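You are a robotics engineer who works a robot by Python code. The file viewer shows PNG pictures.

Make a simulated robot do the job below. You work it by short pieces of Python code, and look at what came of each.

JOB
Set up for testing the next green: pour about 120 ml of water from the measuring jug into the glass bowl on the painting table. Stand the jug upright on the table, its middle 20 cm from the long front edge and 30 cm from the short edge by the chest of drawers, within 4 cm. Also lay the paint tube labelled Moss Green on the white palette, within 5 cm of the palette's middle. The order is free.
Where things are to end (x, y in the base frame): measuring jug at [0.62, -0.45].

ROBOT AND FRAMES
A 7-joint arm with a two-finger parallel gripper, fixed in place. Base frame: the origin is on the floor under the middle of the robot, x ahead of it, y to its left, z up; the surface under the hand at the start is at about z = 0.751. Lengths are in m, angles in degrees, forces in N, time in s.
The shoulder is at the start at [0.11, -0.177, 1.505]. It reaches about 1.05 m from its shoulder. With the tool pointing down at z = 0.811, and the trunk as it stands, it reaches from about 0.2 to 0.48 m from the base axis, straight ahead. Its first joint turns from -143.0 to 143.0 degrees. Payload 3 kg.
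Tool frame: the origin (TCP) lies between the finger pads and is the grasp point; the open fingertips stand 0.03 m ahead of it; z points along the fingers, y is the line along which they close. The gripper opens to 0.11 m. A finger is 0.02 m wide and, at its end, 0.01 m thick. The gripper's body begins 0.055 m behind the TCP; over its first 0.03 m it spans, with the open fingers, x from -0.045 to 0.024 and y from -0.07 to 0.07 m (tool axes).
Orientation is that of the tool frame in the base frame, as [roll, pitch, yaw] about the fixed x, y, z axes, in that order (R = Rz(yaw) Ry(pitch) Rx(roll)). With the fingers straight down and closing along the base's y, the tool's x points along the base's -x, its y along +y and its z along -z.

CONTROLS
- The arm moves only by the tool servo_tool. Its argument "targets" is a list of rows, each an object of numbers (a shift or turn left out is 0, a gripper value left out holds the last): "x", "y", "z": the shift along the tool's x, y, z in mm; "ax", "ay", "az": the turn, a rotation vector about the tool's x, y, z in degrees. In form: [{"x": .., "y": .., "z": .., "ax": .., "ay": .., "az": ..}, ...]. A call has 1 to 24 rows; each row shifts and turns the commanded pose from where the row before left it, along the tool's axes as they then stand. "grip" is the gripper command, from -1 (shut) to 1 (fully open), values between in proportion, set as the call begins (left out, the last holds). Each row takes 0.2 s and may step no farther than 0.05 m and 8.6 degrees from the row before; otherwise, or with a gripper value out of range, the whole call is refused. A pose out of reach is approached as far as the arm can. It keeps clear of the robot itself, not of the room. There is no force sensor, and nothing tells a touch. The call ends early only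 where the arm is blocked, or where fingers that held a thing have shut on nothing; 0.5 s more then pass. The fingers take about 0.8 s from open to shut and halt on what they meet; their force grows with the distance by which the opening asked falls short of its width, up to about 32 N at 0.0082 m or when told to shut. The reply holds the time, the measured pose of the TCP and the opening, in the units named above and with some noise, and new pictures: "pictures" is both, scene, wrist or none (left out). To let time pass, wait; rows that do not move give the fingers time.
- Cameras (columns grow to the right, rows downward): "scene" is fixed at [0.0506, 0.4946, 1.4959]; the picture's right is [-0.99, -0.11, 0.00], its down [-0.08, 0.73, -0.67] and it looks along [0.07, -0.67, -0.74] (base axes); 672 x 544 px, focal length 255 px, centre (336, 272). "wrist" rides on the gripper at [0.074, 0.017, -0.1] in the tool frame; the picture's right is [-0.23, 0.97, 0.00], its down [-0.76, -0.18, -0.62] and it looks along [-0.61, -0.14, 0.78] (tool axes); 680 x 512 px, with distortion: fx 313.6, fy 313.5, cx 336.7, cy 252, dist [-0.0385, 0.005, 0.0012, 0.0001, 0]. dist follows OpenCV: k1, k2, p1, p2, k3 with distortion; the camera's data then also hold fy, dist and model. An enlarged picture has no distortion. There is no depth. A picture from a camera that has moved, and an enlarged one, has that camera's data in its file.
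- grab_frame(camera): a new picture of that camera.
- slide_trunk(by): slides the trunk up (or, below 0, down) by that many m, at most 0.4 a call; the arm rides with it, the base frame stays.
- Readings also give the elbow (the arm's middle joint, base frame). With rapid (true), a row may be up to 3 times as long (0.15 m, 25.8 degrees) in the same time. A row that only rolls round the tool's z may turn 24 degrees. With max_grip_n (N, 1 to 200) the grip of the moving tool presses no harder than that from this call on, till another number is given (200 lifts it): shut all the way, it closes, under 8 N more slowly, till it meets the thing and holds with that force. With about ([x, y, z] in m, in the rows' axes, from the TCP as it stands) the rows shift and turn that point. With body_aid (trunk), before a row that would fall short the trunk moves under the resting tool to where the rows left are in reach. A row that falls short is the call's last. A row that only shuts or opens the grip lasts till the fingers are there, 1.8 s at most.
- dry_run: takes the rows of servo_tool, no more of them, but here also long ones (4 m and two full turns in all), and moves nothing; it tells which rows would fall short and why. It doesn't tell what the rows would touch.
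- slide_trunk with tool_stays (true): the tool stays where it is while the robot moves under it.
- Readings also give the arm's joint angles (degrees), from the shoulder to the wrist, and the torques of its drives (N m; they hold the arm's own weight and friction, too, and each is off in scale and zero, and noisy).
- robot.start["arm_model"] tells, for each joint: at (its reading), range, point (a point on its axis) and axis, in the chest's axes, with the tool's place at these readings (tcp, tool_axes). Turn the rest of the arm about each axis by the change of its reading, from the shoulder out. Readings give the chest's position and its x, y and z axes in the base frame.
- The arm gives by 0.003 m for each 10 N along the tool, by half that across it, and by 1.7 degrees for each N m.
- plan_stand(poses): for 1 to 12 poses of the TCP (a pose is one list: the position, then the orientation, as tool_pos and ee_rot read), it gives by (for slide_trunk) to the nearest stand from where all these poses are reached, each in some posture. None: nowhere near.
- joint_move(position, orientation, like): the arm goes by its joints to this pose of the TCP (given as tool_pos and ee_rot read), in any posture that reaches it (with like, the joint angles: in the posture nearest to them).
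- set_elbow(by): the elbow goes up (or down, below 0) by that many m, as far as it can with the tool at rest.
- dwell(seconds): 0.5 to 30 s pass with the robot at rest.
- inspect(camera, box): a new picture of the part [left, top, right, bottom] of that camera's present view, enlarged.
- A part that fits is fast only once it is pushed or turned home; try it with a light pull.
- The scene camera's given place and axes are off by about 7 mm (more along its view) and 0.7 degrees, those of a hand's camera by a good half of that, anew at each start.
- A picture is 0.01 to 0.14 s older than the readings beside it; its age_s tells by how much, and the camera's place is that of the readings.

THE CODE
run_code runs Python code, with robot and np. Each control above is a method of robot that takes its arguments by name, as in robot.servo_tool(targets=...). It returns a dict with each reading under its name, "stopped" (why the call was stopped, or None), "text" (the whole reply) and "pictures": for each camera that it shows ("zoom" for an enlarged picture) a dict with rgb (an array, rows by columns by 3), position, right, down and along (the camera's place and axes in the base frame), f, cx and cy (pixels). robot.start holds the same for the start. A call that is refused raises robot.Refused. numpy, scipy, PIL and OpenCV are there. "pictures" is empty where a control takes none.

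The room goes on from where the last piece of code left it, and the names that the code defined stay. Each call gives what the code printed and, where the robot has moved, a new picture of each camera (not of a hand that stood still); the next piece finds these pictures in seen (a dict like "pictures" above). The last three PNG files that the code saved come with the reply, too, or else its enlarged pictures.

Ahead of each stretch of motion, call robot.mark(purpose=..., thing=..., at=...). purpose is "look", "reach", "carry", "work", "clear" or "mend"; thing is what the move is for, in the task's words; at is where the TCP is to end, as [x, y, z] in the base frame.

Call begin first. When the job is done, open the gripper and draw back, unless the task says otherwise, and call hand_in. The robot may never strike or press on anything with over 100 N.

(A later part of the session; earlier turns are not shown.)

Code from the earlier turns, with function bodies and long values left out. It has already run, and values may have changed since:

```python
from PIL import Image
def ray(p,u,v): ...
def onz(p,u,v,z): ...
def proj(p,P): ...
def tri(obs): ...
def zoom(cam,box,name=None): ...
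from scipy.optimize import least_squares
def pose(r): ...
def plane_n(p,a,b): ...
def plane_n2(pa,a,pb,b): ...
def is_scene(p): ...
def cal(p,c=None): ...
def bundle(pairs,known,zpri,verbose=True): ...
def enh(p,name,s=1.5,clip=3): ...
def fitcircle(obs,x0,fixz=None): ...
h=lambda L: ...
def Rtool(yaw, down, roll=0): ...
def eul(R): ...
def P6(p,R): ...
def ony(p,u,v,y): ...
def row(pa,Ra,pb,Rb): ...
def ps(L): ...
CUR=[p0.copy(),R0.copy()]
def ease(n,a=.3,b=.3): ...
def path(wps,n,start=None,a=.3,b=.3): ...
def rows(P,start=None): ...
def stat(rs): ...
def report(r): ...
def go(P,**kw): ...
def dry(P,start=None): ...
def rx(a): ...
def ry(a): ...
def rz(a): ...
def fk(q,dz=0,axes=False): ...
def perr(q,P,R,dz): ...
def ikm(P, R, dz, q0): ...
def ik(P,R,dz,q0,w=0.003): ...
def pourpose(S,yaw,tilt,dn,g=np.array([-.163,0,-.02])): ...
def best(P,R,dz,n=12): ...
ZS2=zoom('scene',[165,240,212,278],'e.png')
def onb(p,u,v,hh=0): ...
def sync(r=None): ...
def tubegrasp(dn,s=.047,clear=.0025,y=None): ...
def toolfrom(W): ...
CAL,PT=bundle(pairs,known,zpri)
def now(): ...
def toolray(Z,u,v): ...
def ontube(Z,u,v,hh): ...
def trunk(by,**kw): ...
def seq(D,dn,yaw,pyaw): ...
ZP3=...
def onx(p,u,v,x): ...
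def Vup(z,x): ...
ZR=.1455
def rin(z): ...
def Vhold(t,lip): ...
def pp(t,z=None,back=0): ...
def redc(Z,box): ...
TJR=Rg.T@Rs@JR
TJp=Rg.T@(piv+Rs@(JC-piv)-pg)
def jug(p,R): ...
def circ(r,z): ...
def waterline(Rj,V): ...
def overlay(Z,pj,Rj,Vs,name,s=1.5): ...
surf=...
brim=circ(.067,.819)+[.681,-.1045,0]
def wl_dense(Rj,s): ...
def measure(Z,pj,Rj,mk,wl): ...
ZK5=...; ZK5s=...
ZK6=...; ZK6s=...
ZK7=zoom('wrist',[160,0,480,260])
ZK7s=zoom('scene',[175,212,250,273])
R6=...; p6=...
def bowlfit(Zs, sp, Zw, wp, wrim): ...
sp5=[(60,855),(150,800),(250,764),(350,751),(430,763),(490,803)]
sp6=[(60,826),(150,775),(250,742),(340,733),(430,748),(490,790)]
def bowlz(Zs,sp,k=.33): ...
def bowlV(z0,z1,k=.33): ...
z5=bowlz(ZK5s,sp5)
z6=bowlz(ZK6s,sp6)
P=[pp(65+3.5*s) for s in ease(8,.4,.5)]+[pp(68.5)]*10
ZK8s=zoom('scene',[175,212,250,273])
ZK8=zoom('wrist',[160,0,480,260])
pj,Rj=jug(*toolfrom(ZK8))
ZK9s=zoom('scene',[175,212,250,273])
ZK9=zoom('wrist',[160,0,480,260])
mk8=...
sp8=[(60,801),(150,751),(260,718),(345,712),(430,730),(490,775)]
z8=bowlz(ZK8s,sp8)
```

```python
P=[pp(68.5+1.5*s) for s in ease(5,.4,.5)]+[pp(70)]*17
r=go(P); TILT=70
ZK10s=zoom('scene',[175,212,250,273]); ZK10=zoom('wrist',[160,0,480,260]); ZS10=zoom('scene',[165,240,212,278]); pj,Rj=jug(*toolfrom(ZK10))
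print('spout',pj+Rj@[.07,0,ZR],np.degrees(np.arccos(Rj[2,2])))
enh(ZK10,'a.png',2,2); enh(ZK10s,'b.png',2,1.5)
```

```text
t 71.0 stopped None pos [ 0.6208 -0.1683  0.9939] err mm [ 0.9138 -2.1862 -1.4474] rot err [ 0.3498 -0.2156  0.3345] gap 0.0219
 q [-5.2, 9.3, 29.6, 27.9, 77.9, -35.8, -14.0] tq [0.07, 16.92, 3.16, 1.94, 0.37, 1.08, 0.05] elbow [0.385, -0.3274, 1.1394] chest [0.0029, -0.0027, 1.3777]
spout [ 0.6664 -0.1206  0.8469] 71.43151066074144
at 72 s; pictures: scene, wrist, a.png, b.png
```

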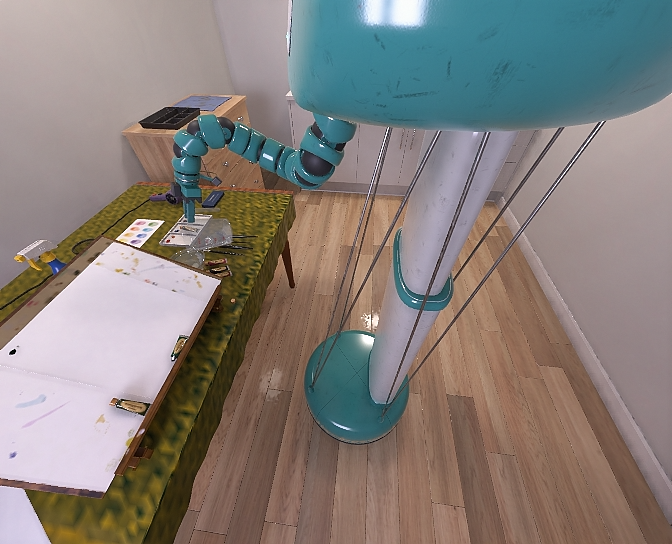

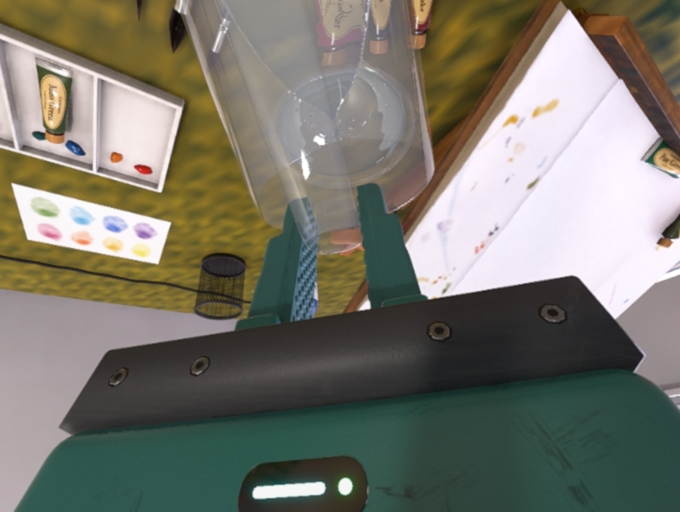

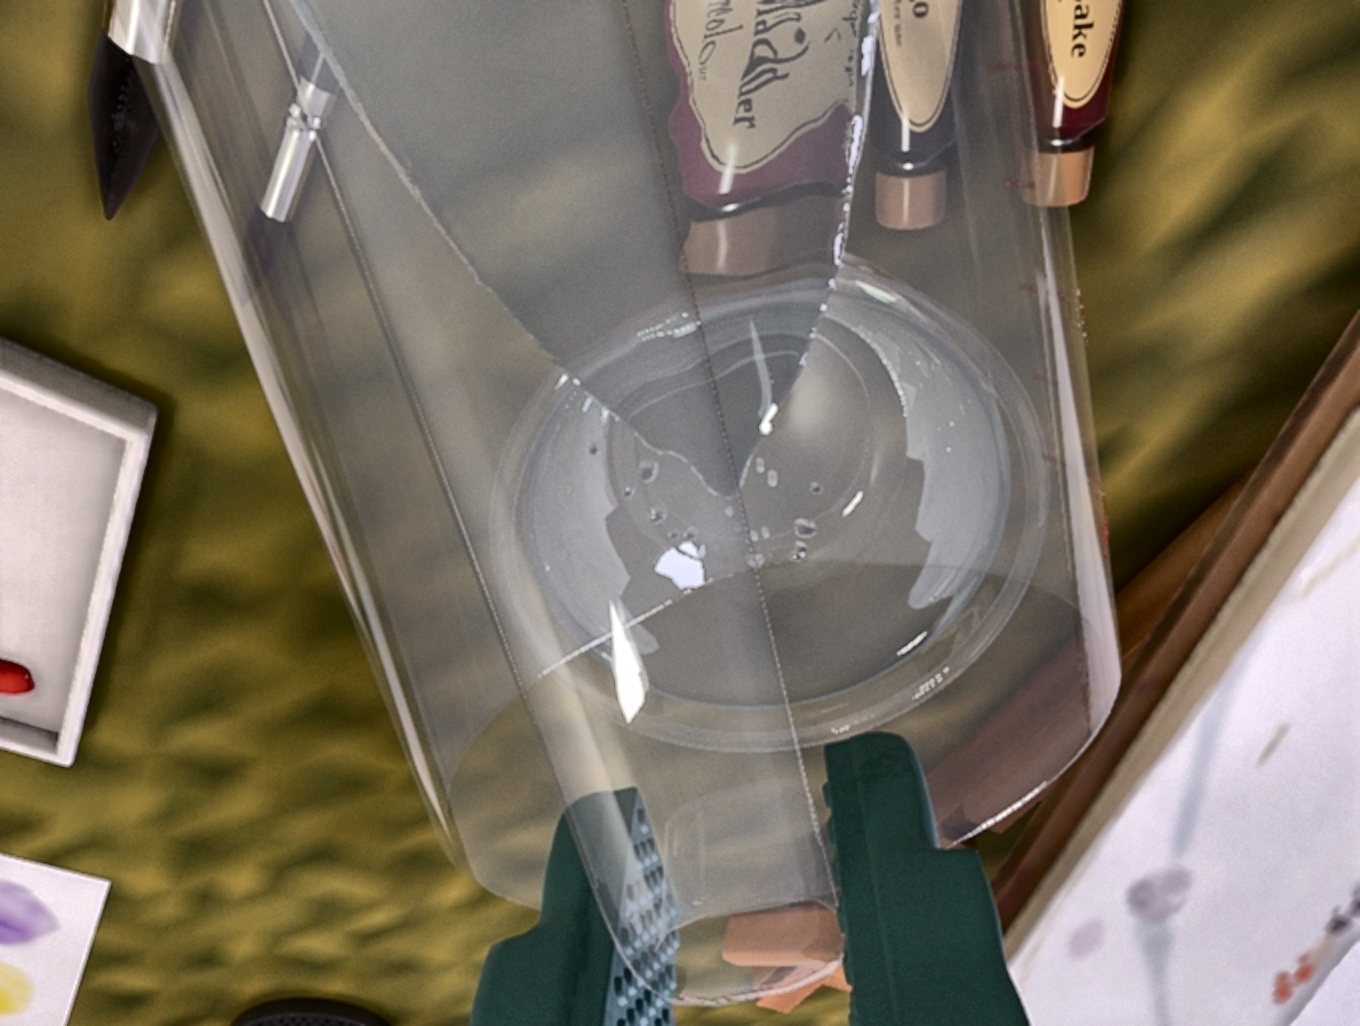

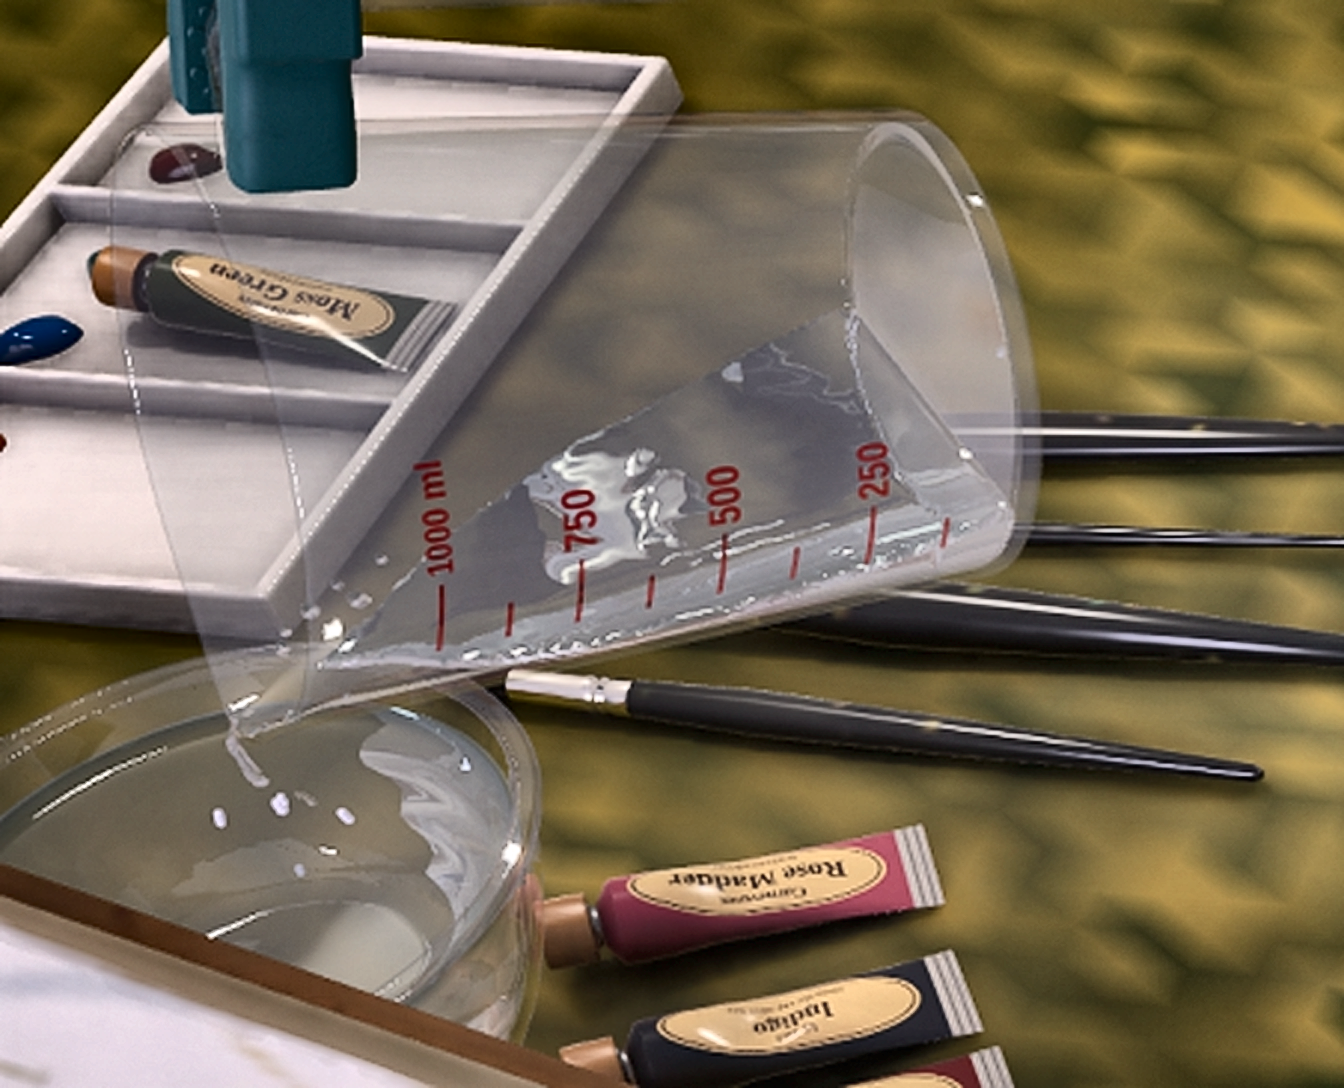

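```python
sp10=[(60,788),(150,738),(350,702),(430,719),(490,763)]
z10=bowlz(ZK10s,sp10); Vb=bowlV(z5,z10); print(z10,Vb)
RPJ=rz(np.radians(15))@TJR.T; PPJ=np.array([.62,-.45,.75])-RPJ@TJp-[.001,-.002,-.001]; print(PPJ)
P=path([pp(62),pp(50),pp(35,back=.005),(np.array([.535,-.34,.965]),Rtool(32,8)),(PPJ+[0,0,.022],RPJ)],24,a=.35,b=.35)
t=robot.dry_run(targets=rows(P))['text']; print(stat(rows(P)),t)
cl=[]
for p,R in P:
    pj_,Rj_=jug(p,R); Wp=surf[::3]@Rj_.T+pj_; cl.append((round(pj_[1],2),round(Wp[:,2].min(),3),round(np.linalg.norm(Wp[:,None]-brim[None,::2],axis=2).min(),3)))
print(np.array(cl).T)
if t.startswith('every') and 112<Vb<140 and min(c[2] for c in cl)>.015 and min(c[1] for c in cl if c[0]>-.40)>.785:
    robot.mark(purpose='carry',thing='measuring jug',at=PPJ.tolist())
    r=go(P)
    ZK11=zoom('wrist',[160,0,480,260]); enh(ZK11,'a.png',2,4)
    ZK11s=zoom('scene',[203,175,268,232]); enh(ZK11s,'b.png',2,1.5)
mk10={'1000a':(438,651),'1000b':(442,585),'750a':(578,622),'750b':(583,560),'500a':(720,593),'500b':(726,535),'250a':(868,563),'250b':(875,506),'125a':(943,548),'125b':(947,518)}
_=measure(ZK10s,pj,Rj,mk10,[(400,580),(500,500),(600,435),(700,377),(800,326),(890,359),(940,426)])
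```

```text
0.8098998541972218 120.36709673719818
[ 0.5294 -0.4707  0.8811]
(np.float64(23.0), np.float64(6.2)) every row is in reach
[[-0.23  -0.23  -0.23  -0.23  -0.23  -0.23  -0.23  -0.23  -0.23  -0.23
  -0.24  -0.25  -0.26  -0.28  -0.3   -0.32  -0.34  -0.37  -0.39  -0.41
  -0.42  -0.44  -0.45  -0.45 ]
 [ 0.817  0.814  0.81   0.805  0.802  0.801  0.8    0.8    0.803  0.805
   0.808  0.81   0.812  0.813  0.813  0.811  0.807  0.801  0.795  0.788
   0.782  0.777  0.774  0.773]
 [ 0.024  0.023  0.023  0.024  0.026  0.029  0.032  0.034  0.037  0.041
   0.047  0.054  0.065  0.079  0.094  0.112  0.132  0.152  0.172  0.19
   0.206  0.218  0.225  0.228]]
t 79.8 stopped None pos [ 0.5307 -0.473   0.9021] err mm [ 1.3004 -2.2565 -0.9559] rot err [-0.3184  0.2469  0.1964] gap 0.0219
 q [55.2, 3.8, 7.2, 17.1, 108.1, -25.3, -100.4] tq [0.24, 15.55, -1.57, 7.95, 3.2, -0.64, 0.1] elbow [0.1642, -0.3642, 0.9314] chest [0.0022, -0.0033, 1.3768]
shift [ 1.2678  0.3323 -0.188 ] [ 0.0871 -0.1962  0.0808] tilt 71.23 V 98 each [ 99  96  97 102 105  94  86]
at 80 s; pictures: scene, wrist, a.png, b.png
```

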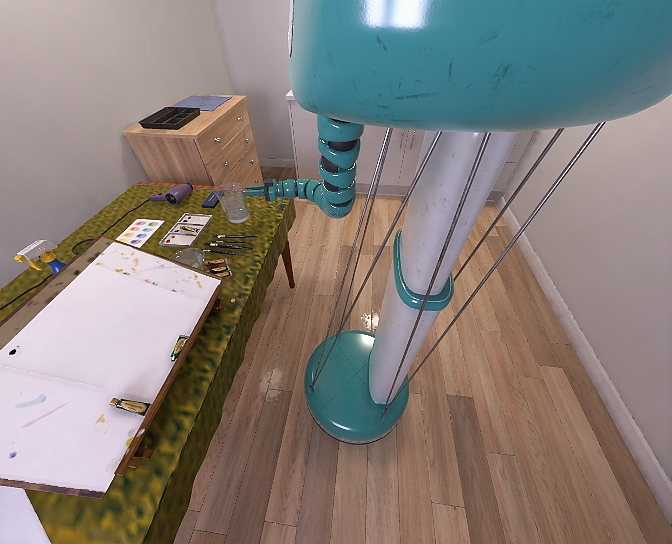

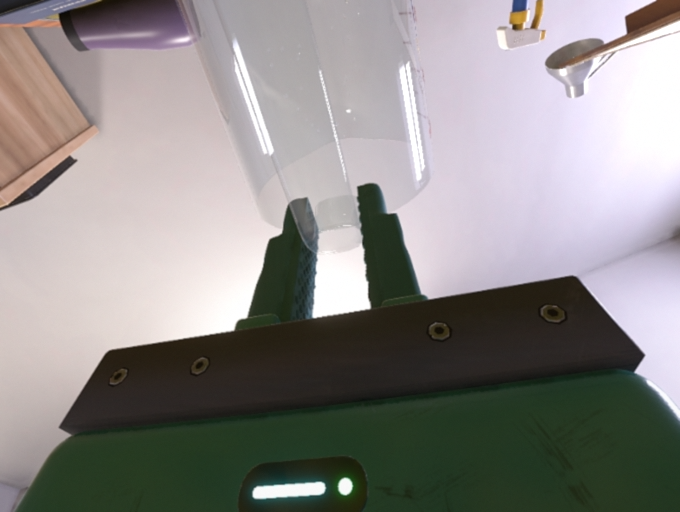

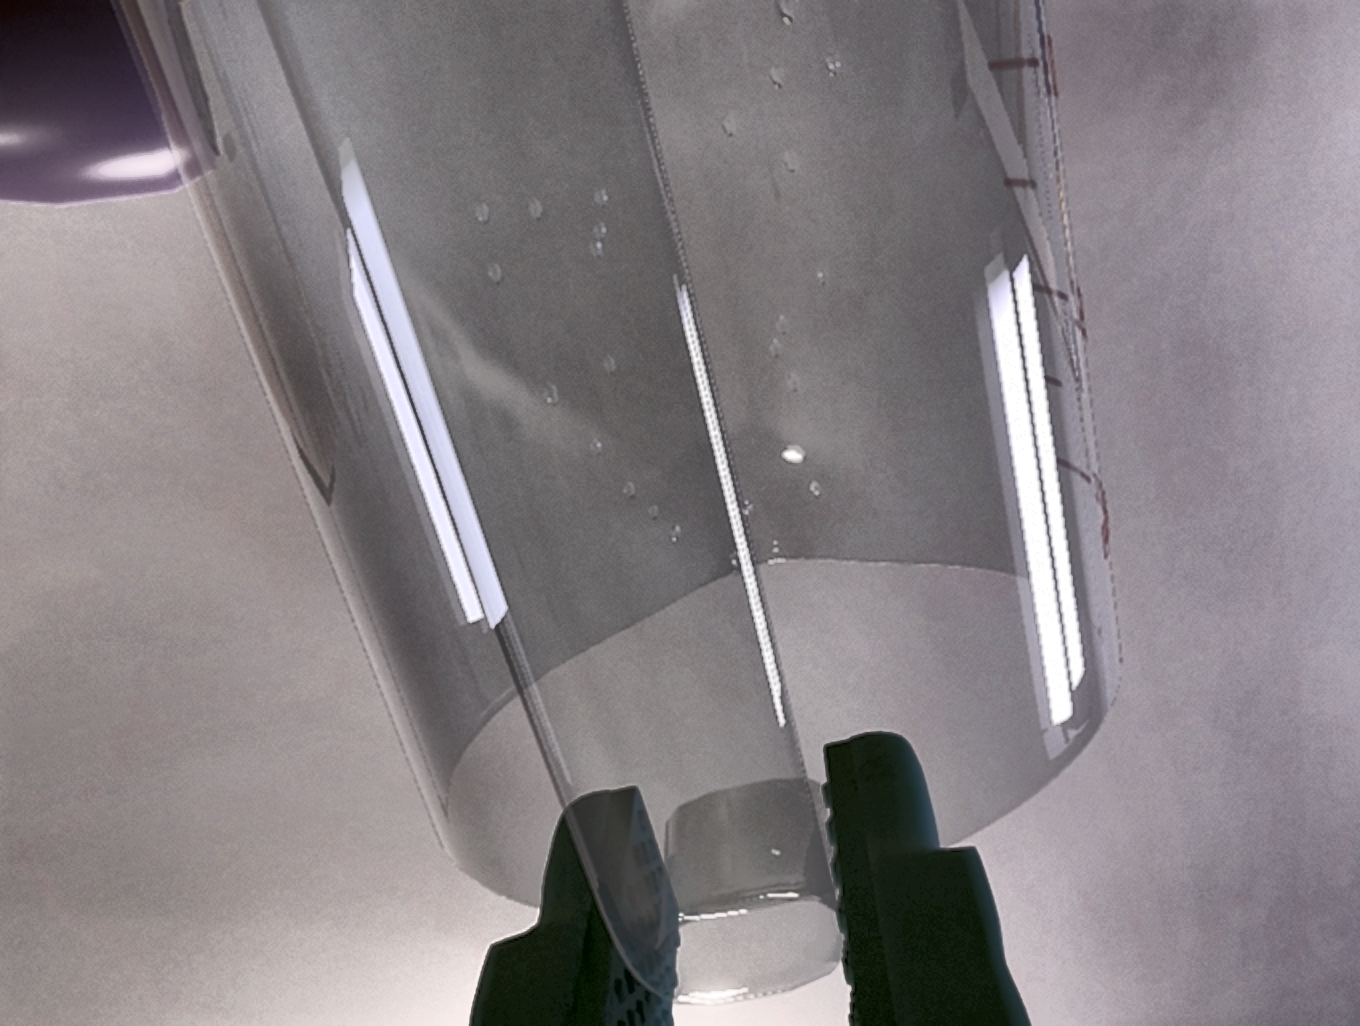

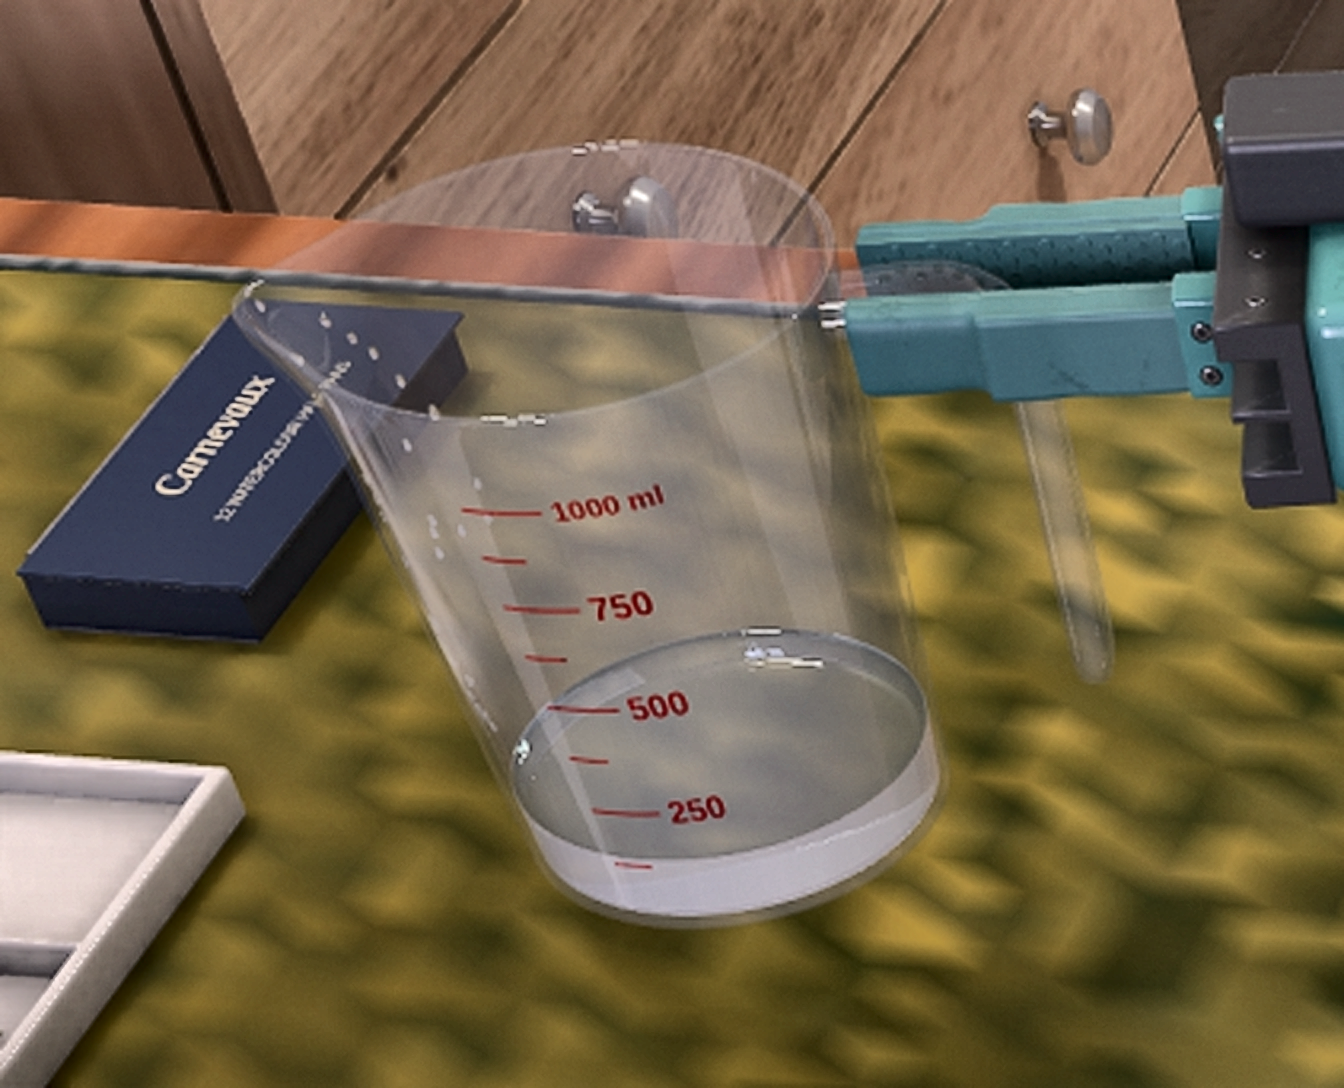

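```python
pj,Rj=jug(*toolfrom(ZK11))
mk11={'1000a':(461,510),'1000b':(542,513),'750a':(503,607),'750b':(580,610),'500a':(548,707),'500b':(620,711),'250a':(593,811),'250b':(660,814),'125a':(615,864),'125b':(653,867)}
p11,R11,V11=measure(ZK11s,pj,Rj,mk11,[(540,822),(600,850),(690,858),(800,836),(880,795),(900,670),(830,636),(760,630),(660,645),(570,692)])
print(p11)
ZK12s=zoom('scene',[203,175,268,232]); overlay(ZK12s,p11,R11,[104,125],'b.png',2)
ZS12=zoom('scene',[165,240,212,278])
Image.fromarray(np.concatenate([enh(ZS2,'c.png',2,2)[150:800],enh(ZS12,'c.png',2,2)[150:800]])).save('c.png')
```

```text
shift [2.1777 0.2946 1.1593] [-0.0203 -0.1587 -0.0844] tilt 0.5 V 113 each [119 124 124 123 120  80 101 105 114 112]
[ 0.6186 -0.4488  0.7718]
at 80 s; pictures: b.png, c.png
```

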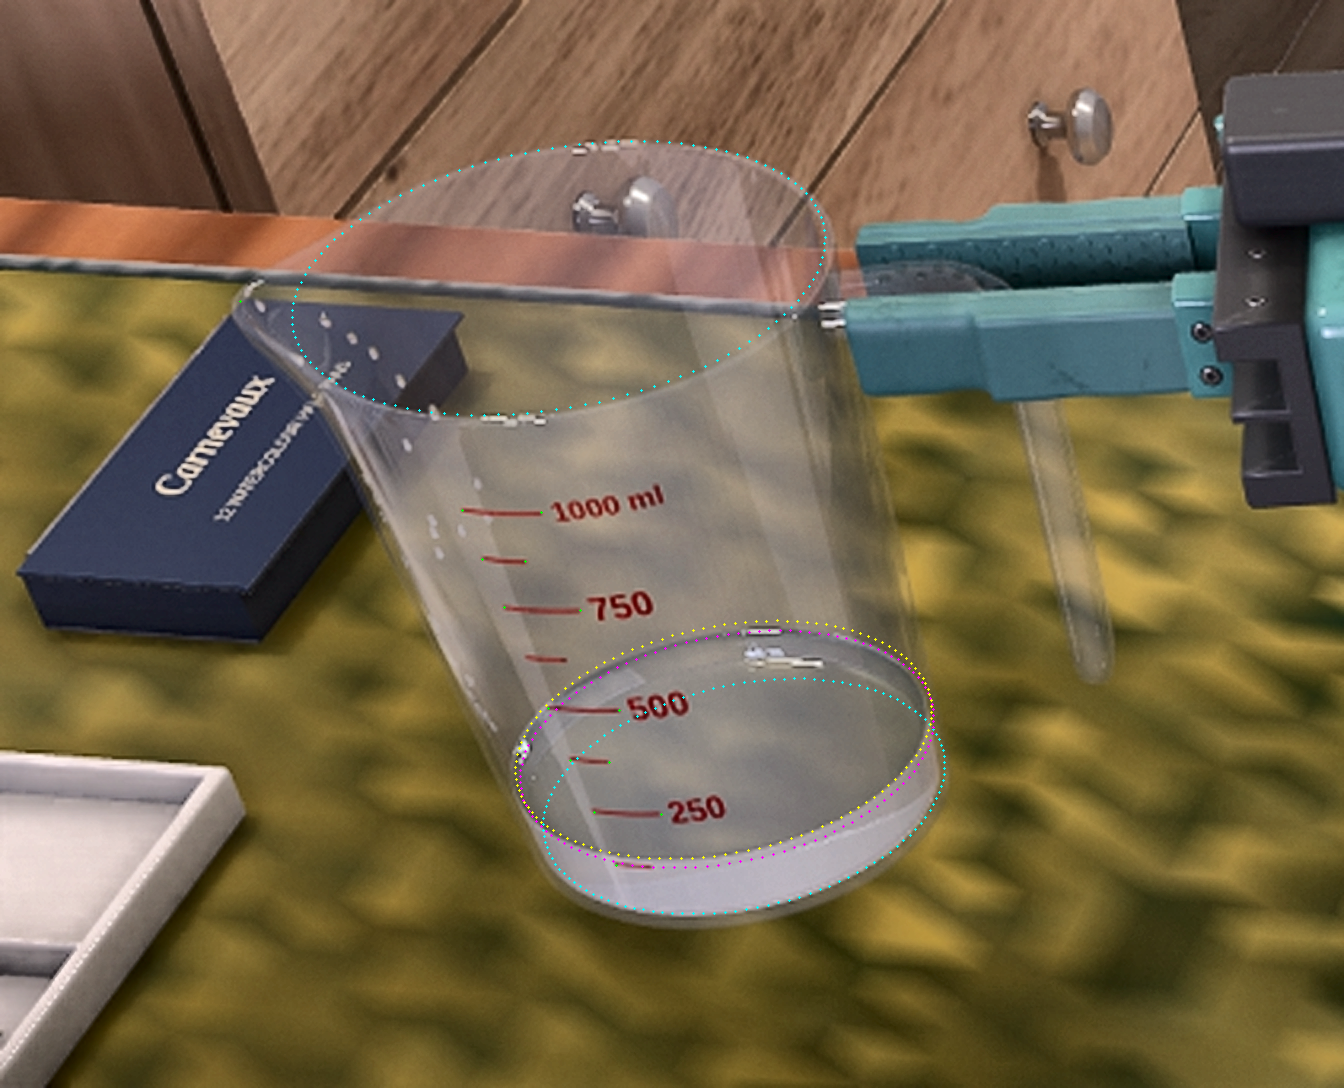

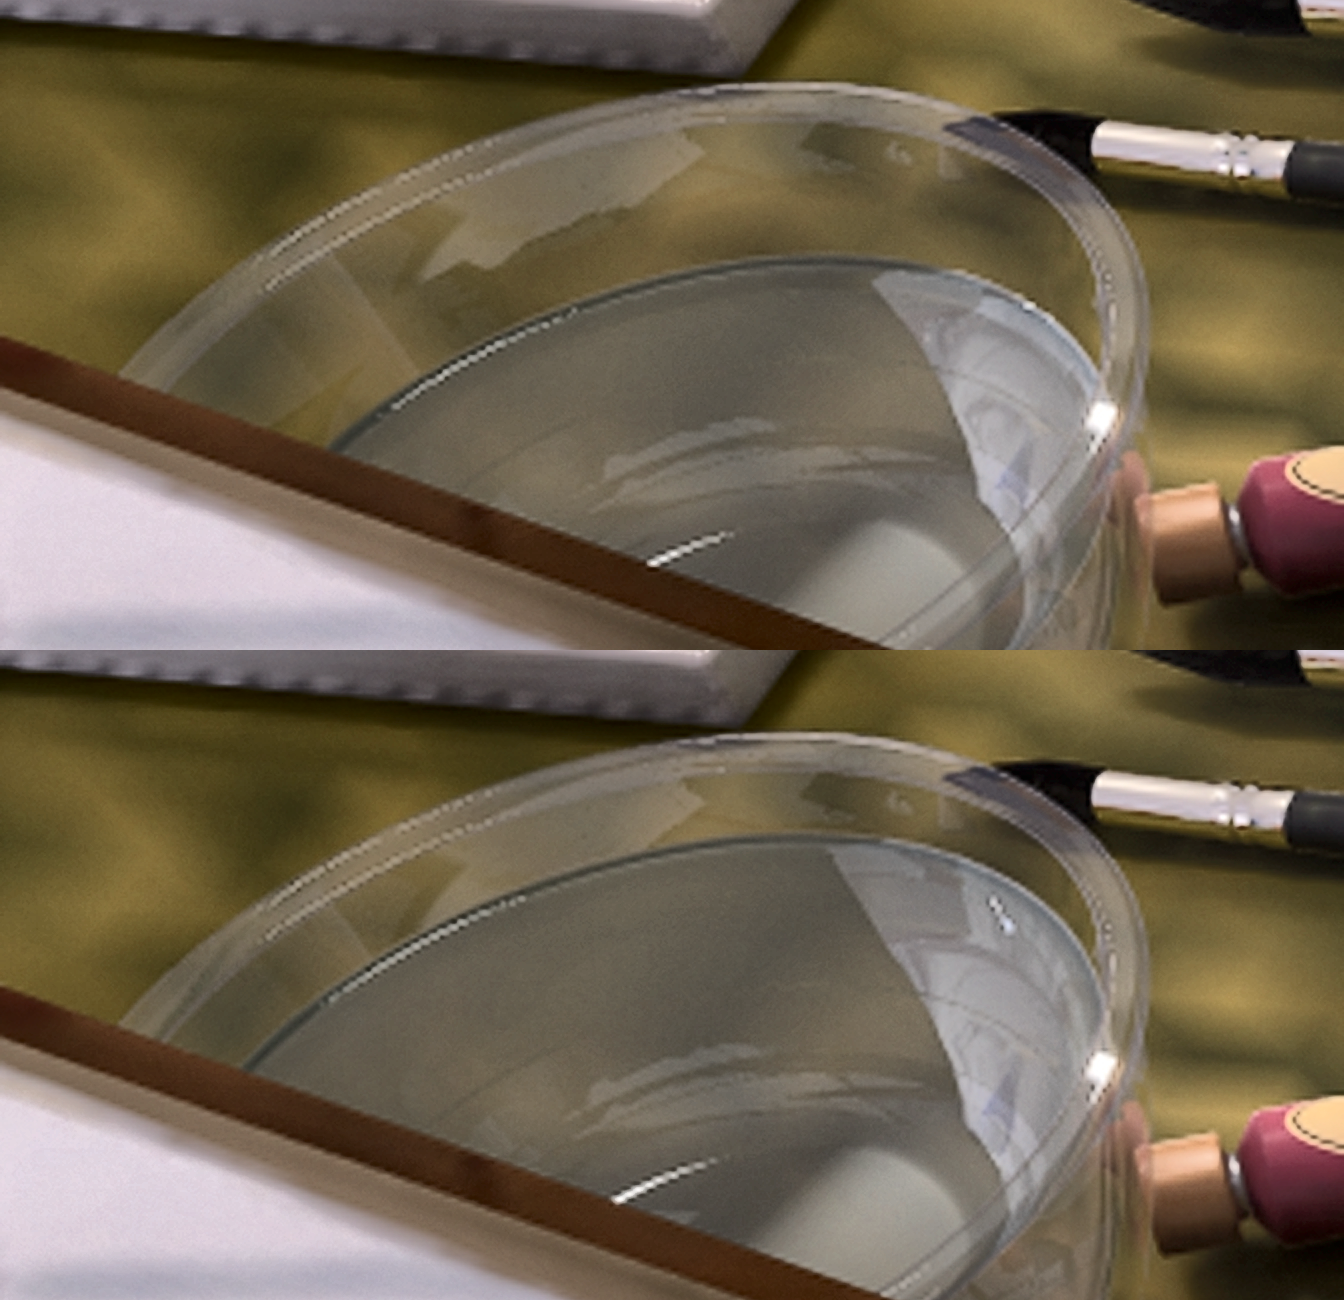

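```python
P=path([(PPJ+[0,0,-.0005],RPJ)],6,a=.3,b=.7)
OUT=(PPJ-.10*RPJ[:,2]+[0,0,.02],RPJ)
t=robot.dry_run(targets=rows(P+[OUT]))['text']; print(t)
if t.startswith('every'):
    r=go(P)
    ZK13=zoom('wrist',[160,0,480,260]); enh(ZK13,'a.png',2,4)
    ZK13s=zoom('scene',[203,175,268,232]); pj,Rj=jug(*toolfrom(ZK13)); print(pj); enh(ZK13s,'b.png',2,1.5)
```

```text
every row is in reach
t 81.4 stopped None pos [ 0.5297 -0.4722  0.8815] err mm [ 0.3004 -1.4565  0.9441] rot err [ 0.3073 -0.6384  0.3019] gap 0.0219
 q [56.3, 4.4, 6.0, 15.2, 107.9, -26.1, -106.1] tq [0.31, 6.96, -0.32, 0.59, 1.44, 0.41, 0.03] elbow [0.1713, -0.3654, 0.9265] chest [0.0017, -0.0029, 1.3769]
[ 0.6176 -0.4481  0.7519]
at 81 s; pictures: scene, wrist, a.png, b.png
```

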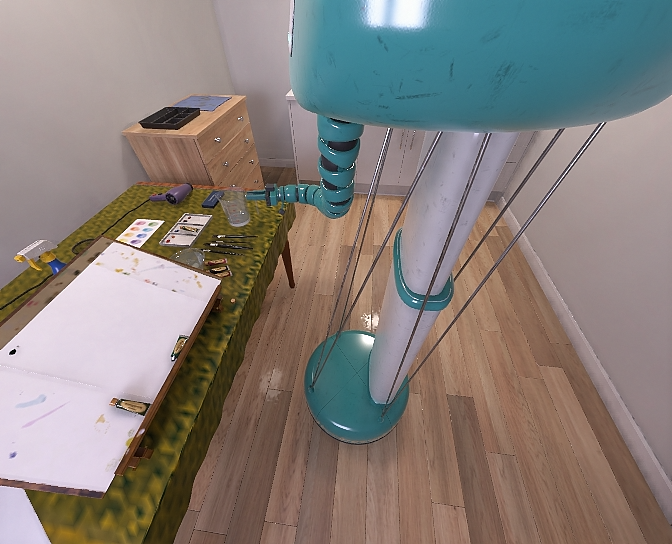

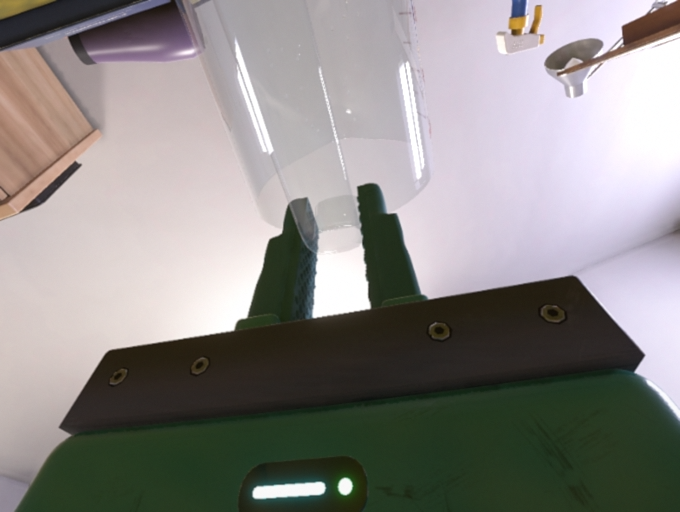

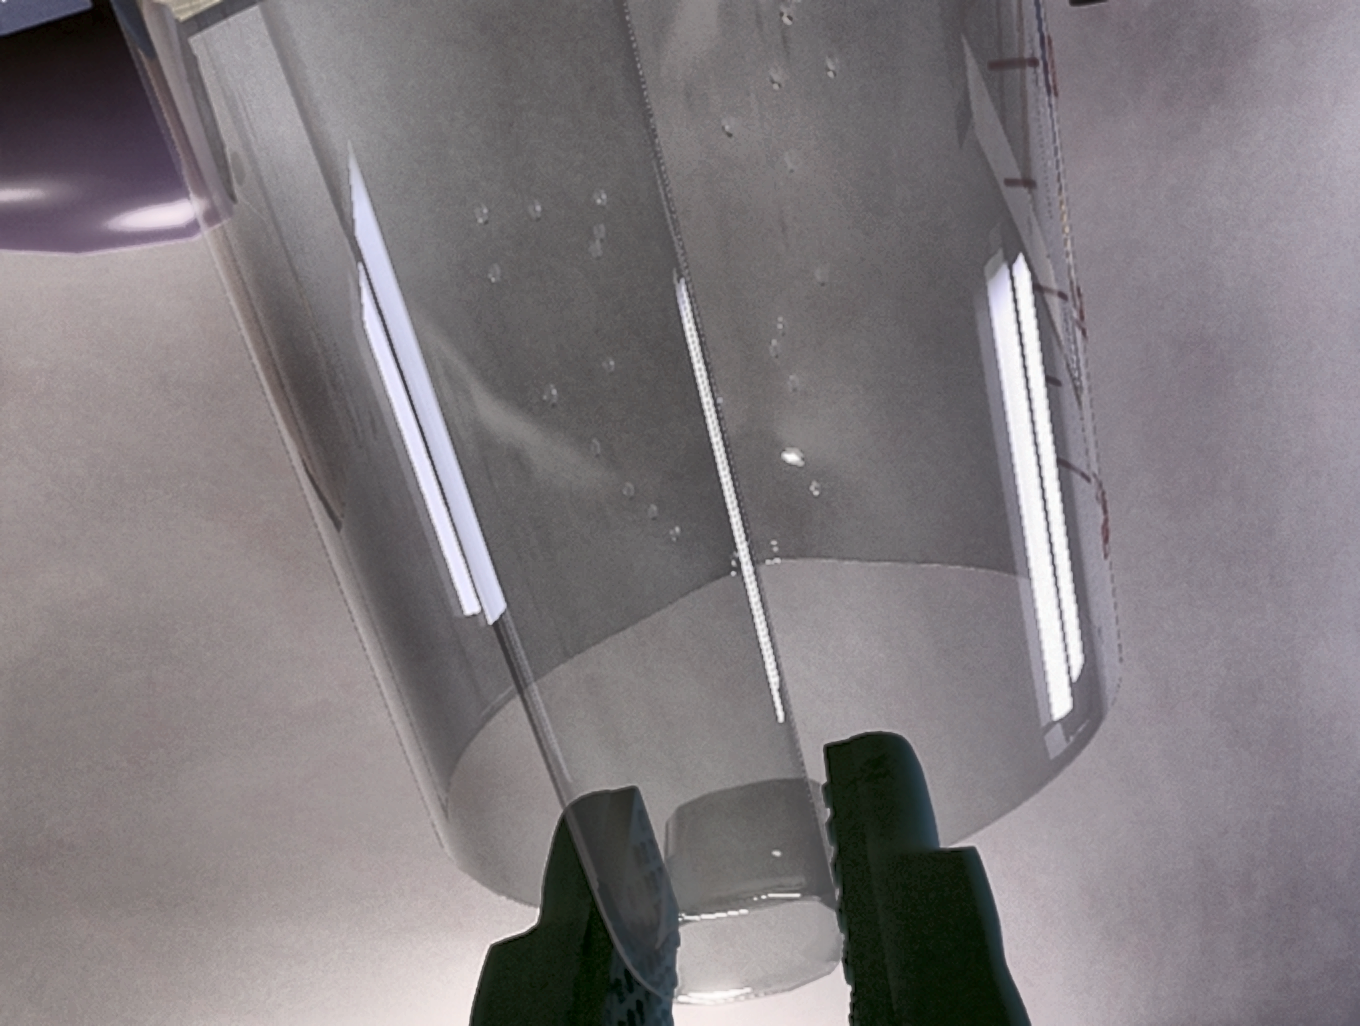

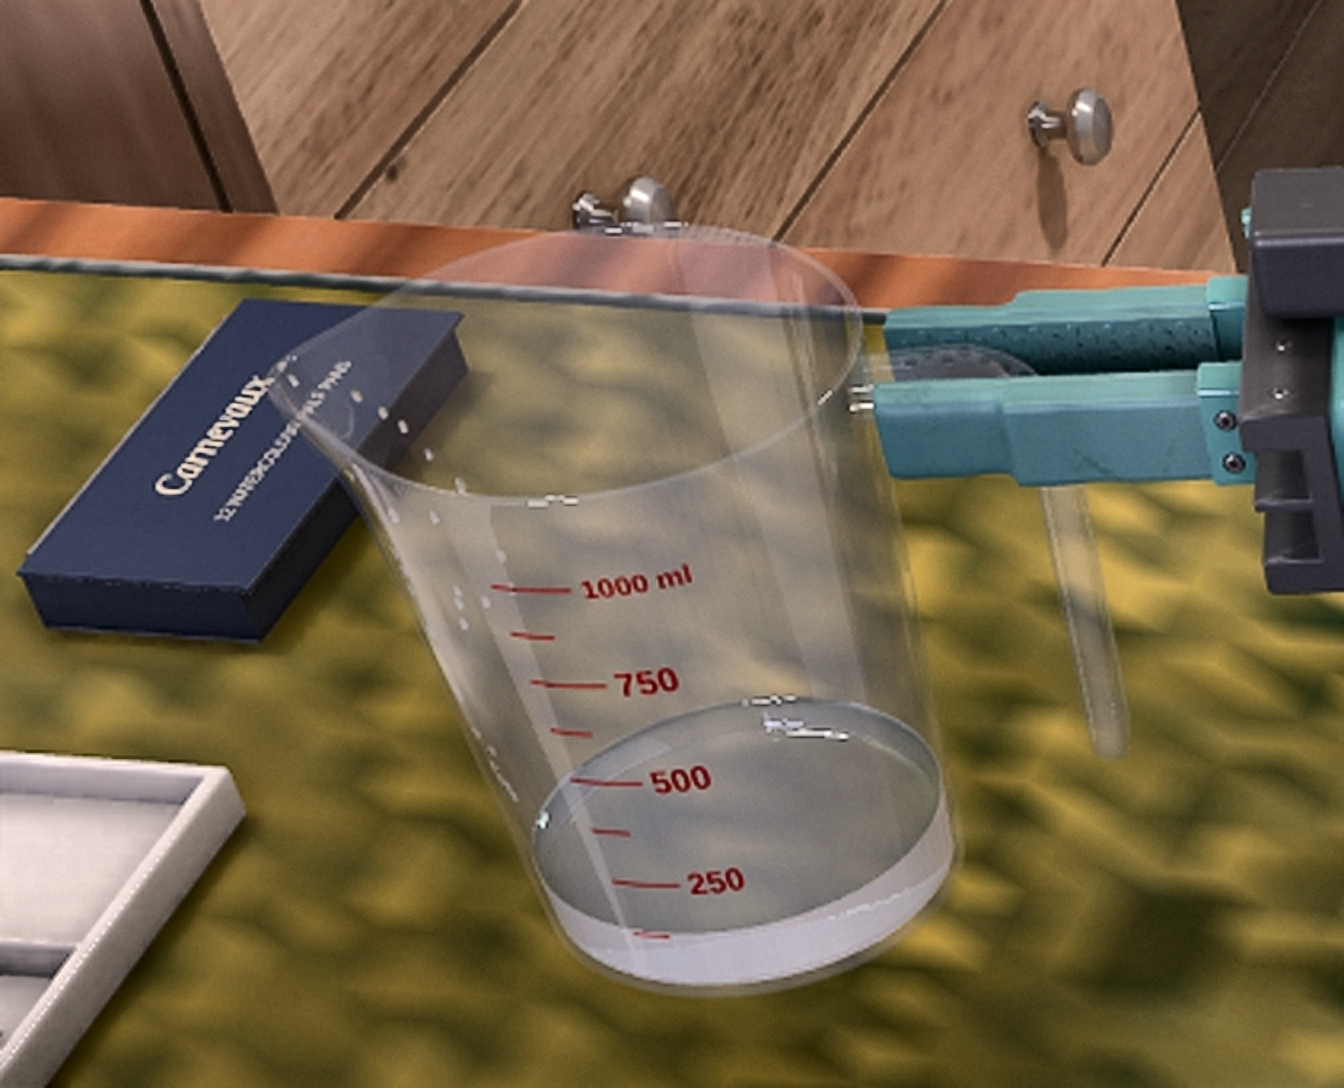

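```python
OUT=(PPJ-.115*RPJ[:,2]+[0,0,.03],RPJ)
P=[tuple(CUR)]*3+path([OUT],7,a=.5,b=.4)
t=robot.dry_run(targets=rows(P))['text']; print(t)
if t.startswith('every'):
    robot.mark(purpose='clear',thing='measuring jug',at=OUT[0].tolist())
    r=go(P,grip=1)
    ZF1=zoom('scene',[203,175,268,232]); enh(ZF1,'a.png',2,1.5)
    ZF2=zoom('scene',[150,160,300,290],'b.png')
    ZF3=zoom('scene',[90,320,210,430],'c.png')
```

```text
every row is in reach
t 85.7 stopped None pos [ 0.4202 -0.5045  0.9071] err mm [ 1.9873 -4.5875 -0.5443] rot err [-0.0633 -0.0158  0.199 ] gap 0.1097
 q [64.6, 3.0, 12.2, 17.2, 116.6, -29.6, -100.6] tq [-0.48, 10.11, 1.46, 3.82, 2.33, -0.19, 0.03] elbow [0.087, -0.3752, 0.9349] chest [0.0008, -0.0034, 1.3779]
at 86 s; pictures: scene, wrist, a.png, b.png, c.png
```

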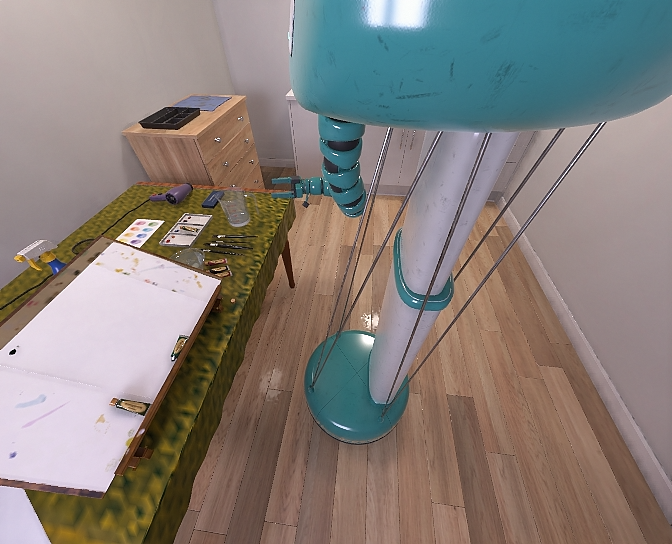

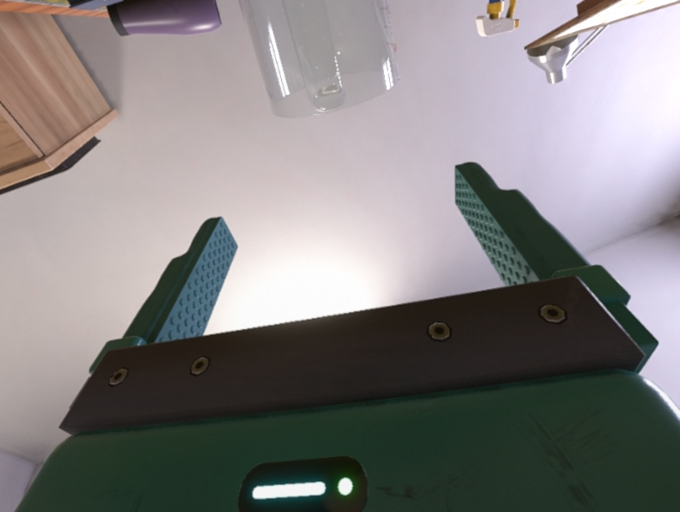

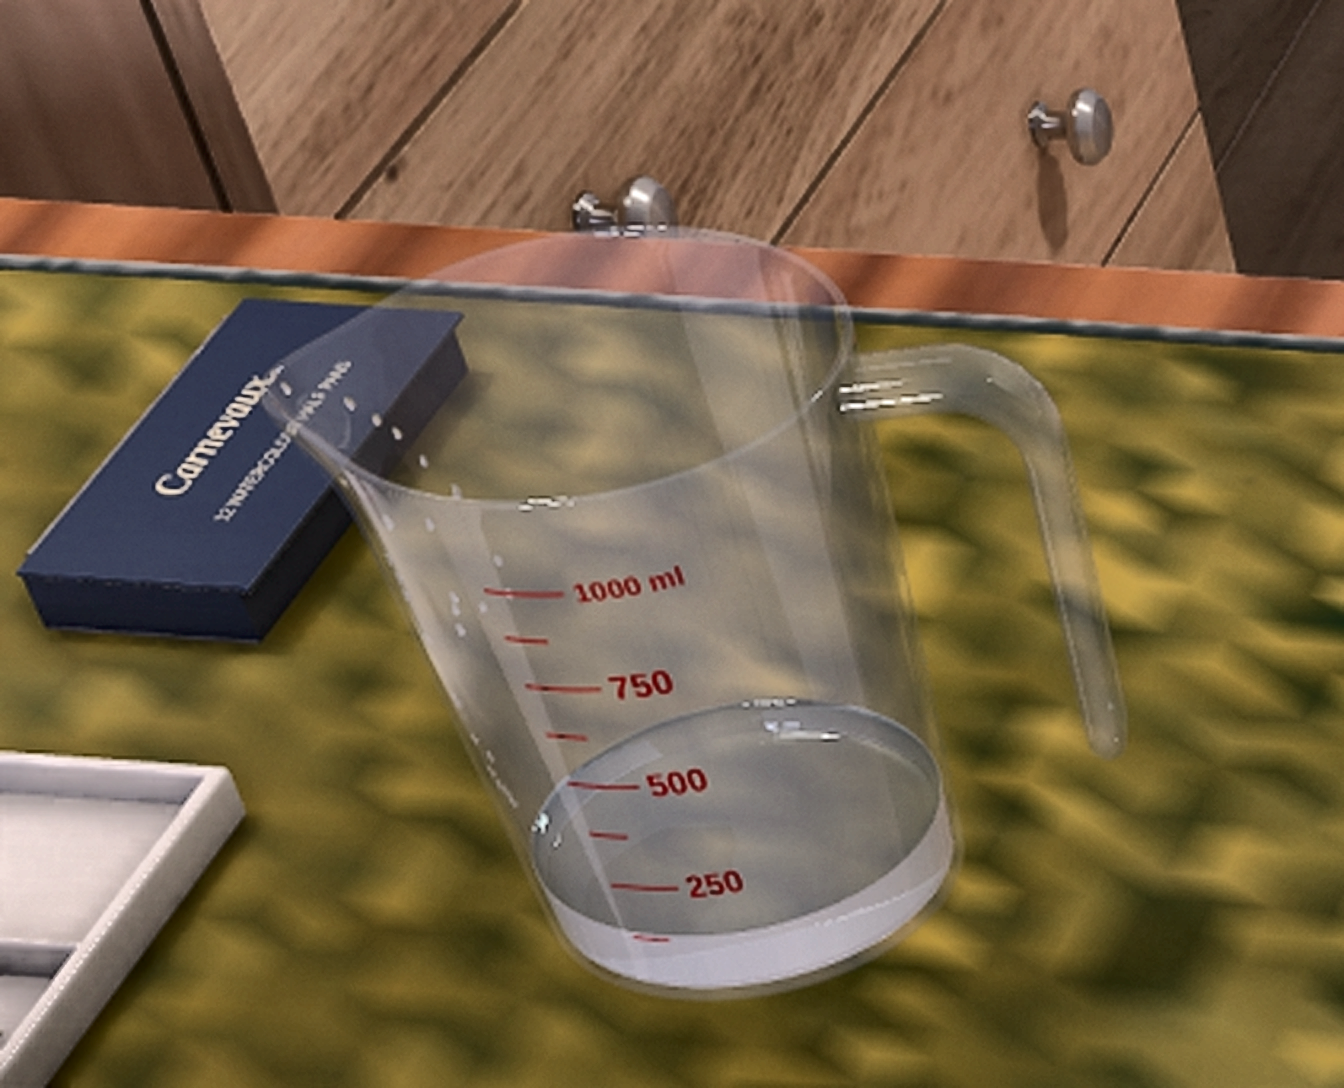

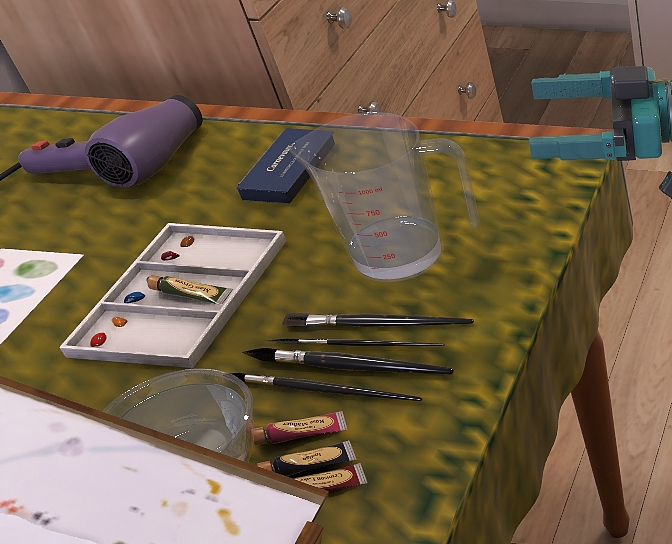

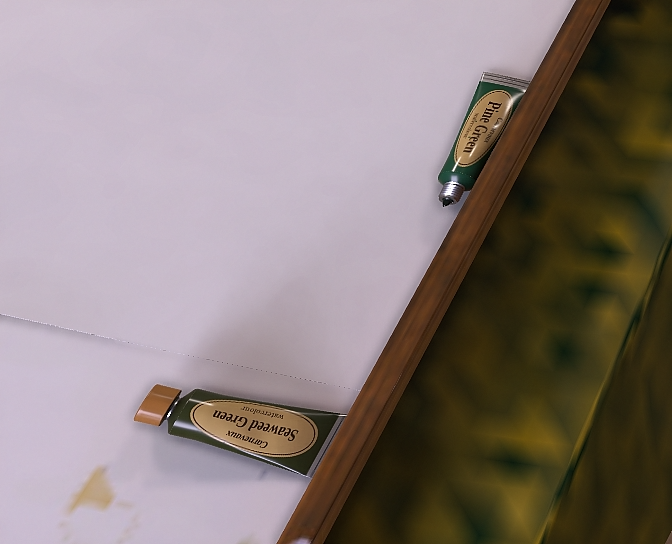

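```python
mkf={'1000a':(484,591),'1000b':(564,595),'750a':(526,686),'750b':(602,689),'500a':(568,783),'500b':(639,787),'250a':(612,885),'250b':(678,888),'125a':(633,937),'125b':(669,940)}
pf,Rf,Vf=measure(ZF1,np.array([.62,-.449,.75]),rz(np.radians(15.3)),mkf,[(560,898),(620,927),(700,935),(800,918),(890,872),(910,737),(840,707),(770,702),(670,718),(585,762)])
print('jug',pf,'poured',223-Vf)
a=onz(cal(ZP3),262,246,.768);b=onz(cal(ZP3),455,283,.757); c=(a+b)/2
mid=np.mean([PT[k] for k in PT if k.startswith('pal_')],0); print('tube',c,'palette',mid,np.linalg.norm((c-mid)[:2]))
```

```text
shift [1.1787 0.5185 0.2562] [-0.0699 -0.0058 -0.0609] tilt 0.07 V 113 each [114 116 116 115 117  90 102 107 116 119]
jug [ 0.6212 -0.4485  0.7503] poured 110
tube [ 0.8186 -0.3477  0.7625] palette [ 0.8309 -0.3486  0.7646] 0.01239758621772431
at 86 s; pictures: none, as the robot has not moved
```

```python
from scipy.ndimage import map_coordinates, gaussian_filter
ZS13=zoom('scene',[165,240,212,278])
def prof(Z,k):
    gimg=gaussian_filter(Z['rgb'].astype(float)[...,0],1); zz=np.arange(.794,.813,.0001); an=np.radians(np.linspace(-95,-62,30)); out=[]
    for z in zz:
        r_=.0562+k*(z-.7988); uv=proj(cal(Z),np.stack([.6812+r_*np.cos(an),-.1043+r_*np.sin(an),np.full_like(an,z)],1))
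        out.append(map_coordinates(gimg,[uv[:,1],uv[:,0]],order=1).mean())
    return zz[np.argmin(out)]
for k in [.25,.3,.35]:
    a,b=prof(ZS2,k),prof(ZS13,k); print(k,a,b,bowlV(a,b,k))
for k in [.25,.3,.35]:
    a=bowlz(ZS2,[(330,598),(500,488),(700,420),(830,405),(960,422)],k); b=bowlz(ZS12,[(243,570),(450,428),(700,343),(820,333),(960,358)],k); print(k,a,b,bowlV(a,b,k))
```

```text
0.25 0.7982999999999996 0.8092999999999984 114.0789569152612
0.3 0.7982999999999996 0.8088999999999984 110.66590108877861
0.35 0.7982999999999996 0.8085999999999984 108.24218758614126
0.25 0.7988027123235731 0.8094625538566621 110.87016553566511
0.3 0.798805036878456 0.8090901230249001 107.76530908050343
0.35 0.7988070460529854 0.8087424956386042 104.81954107234978
at 86 s; pictures: 220_zoom.png
```

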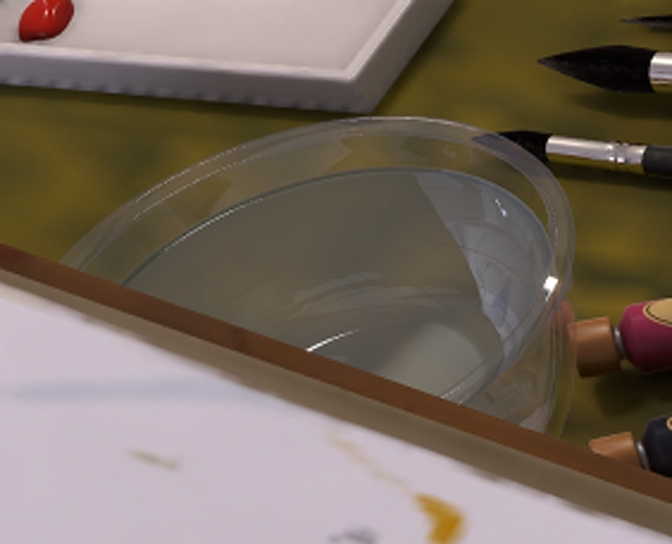

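Request:
hand_in()

```text
Handed in.
```

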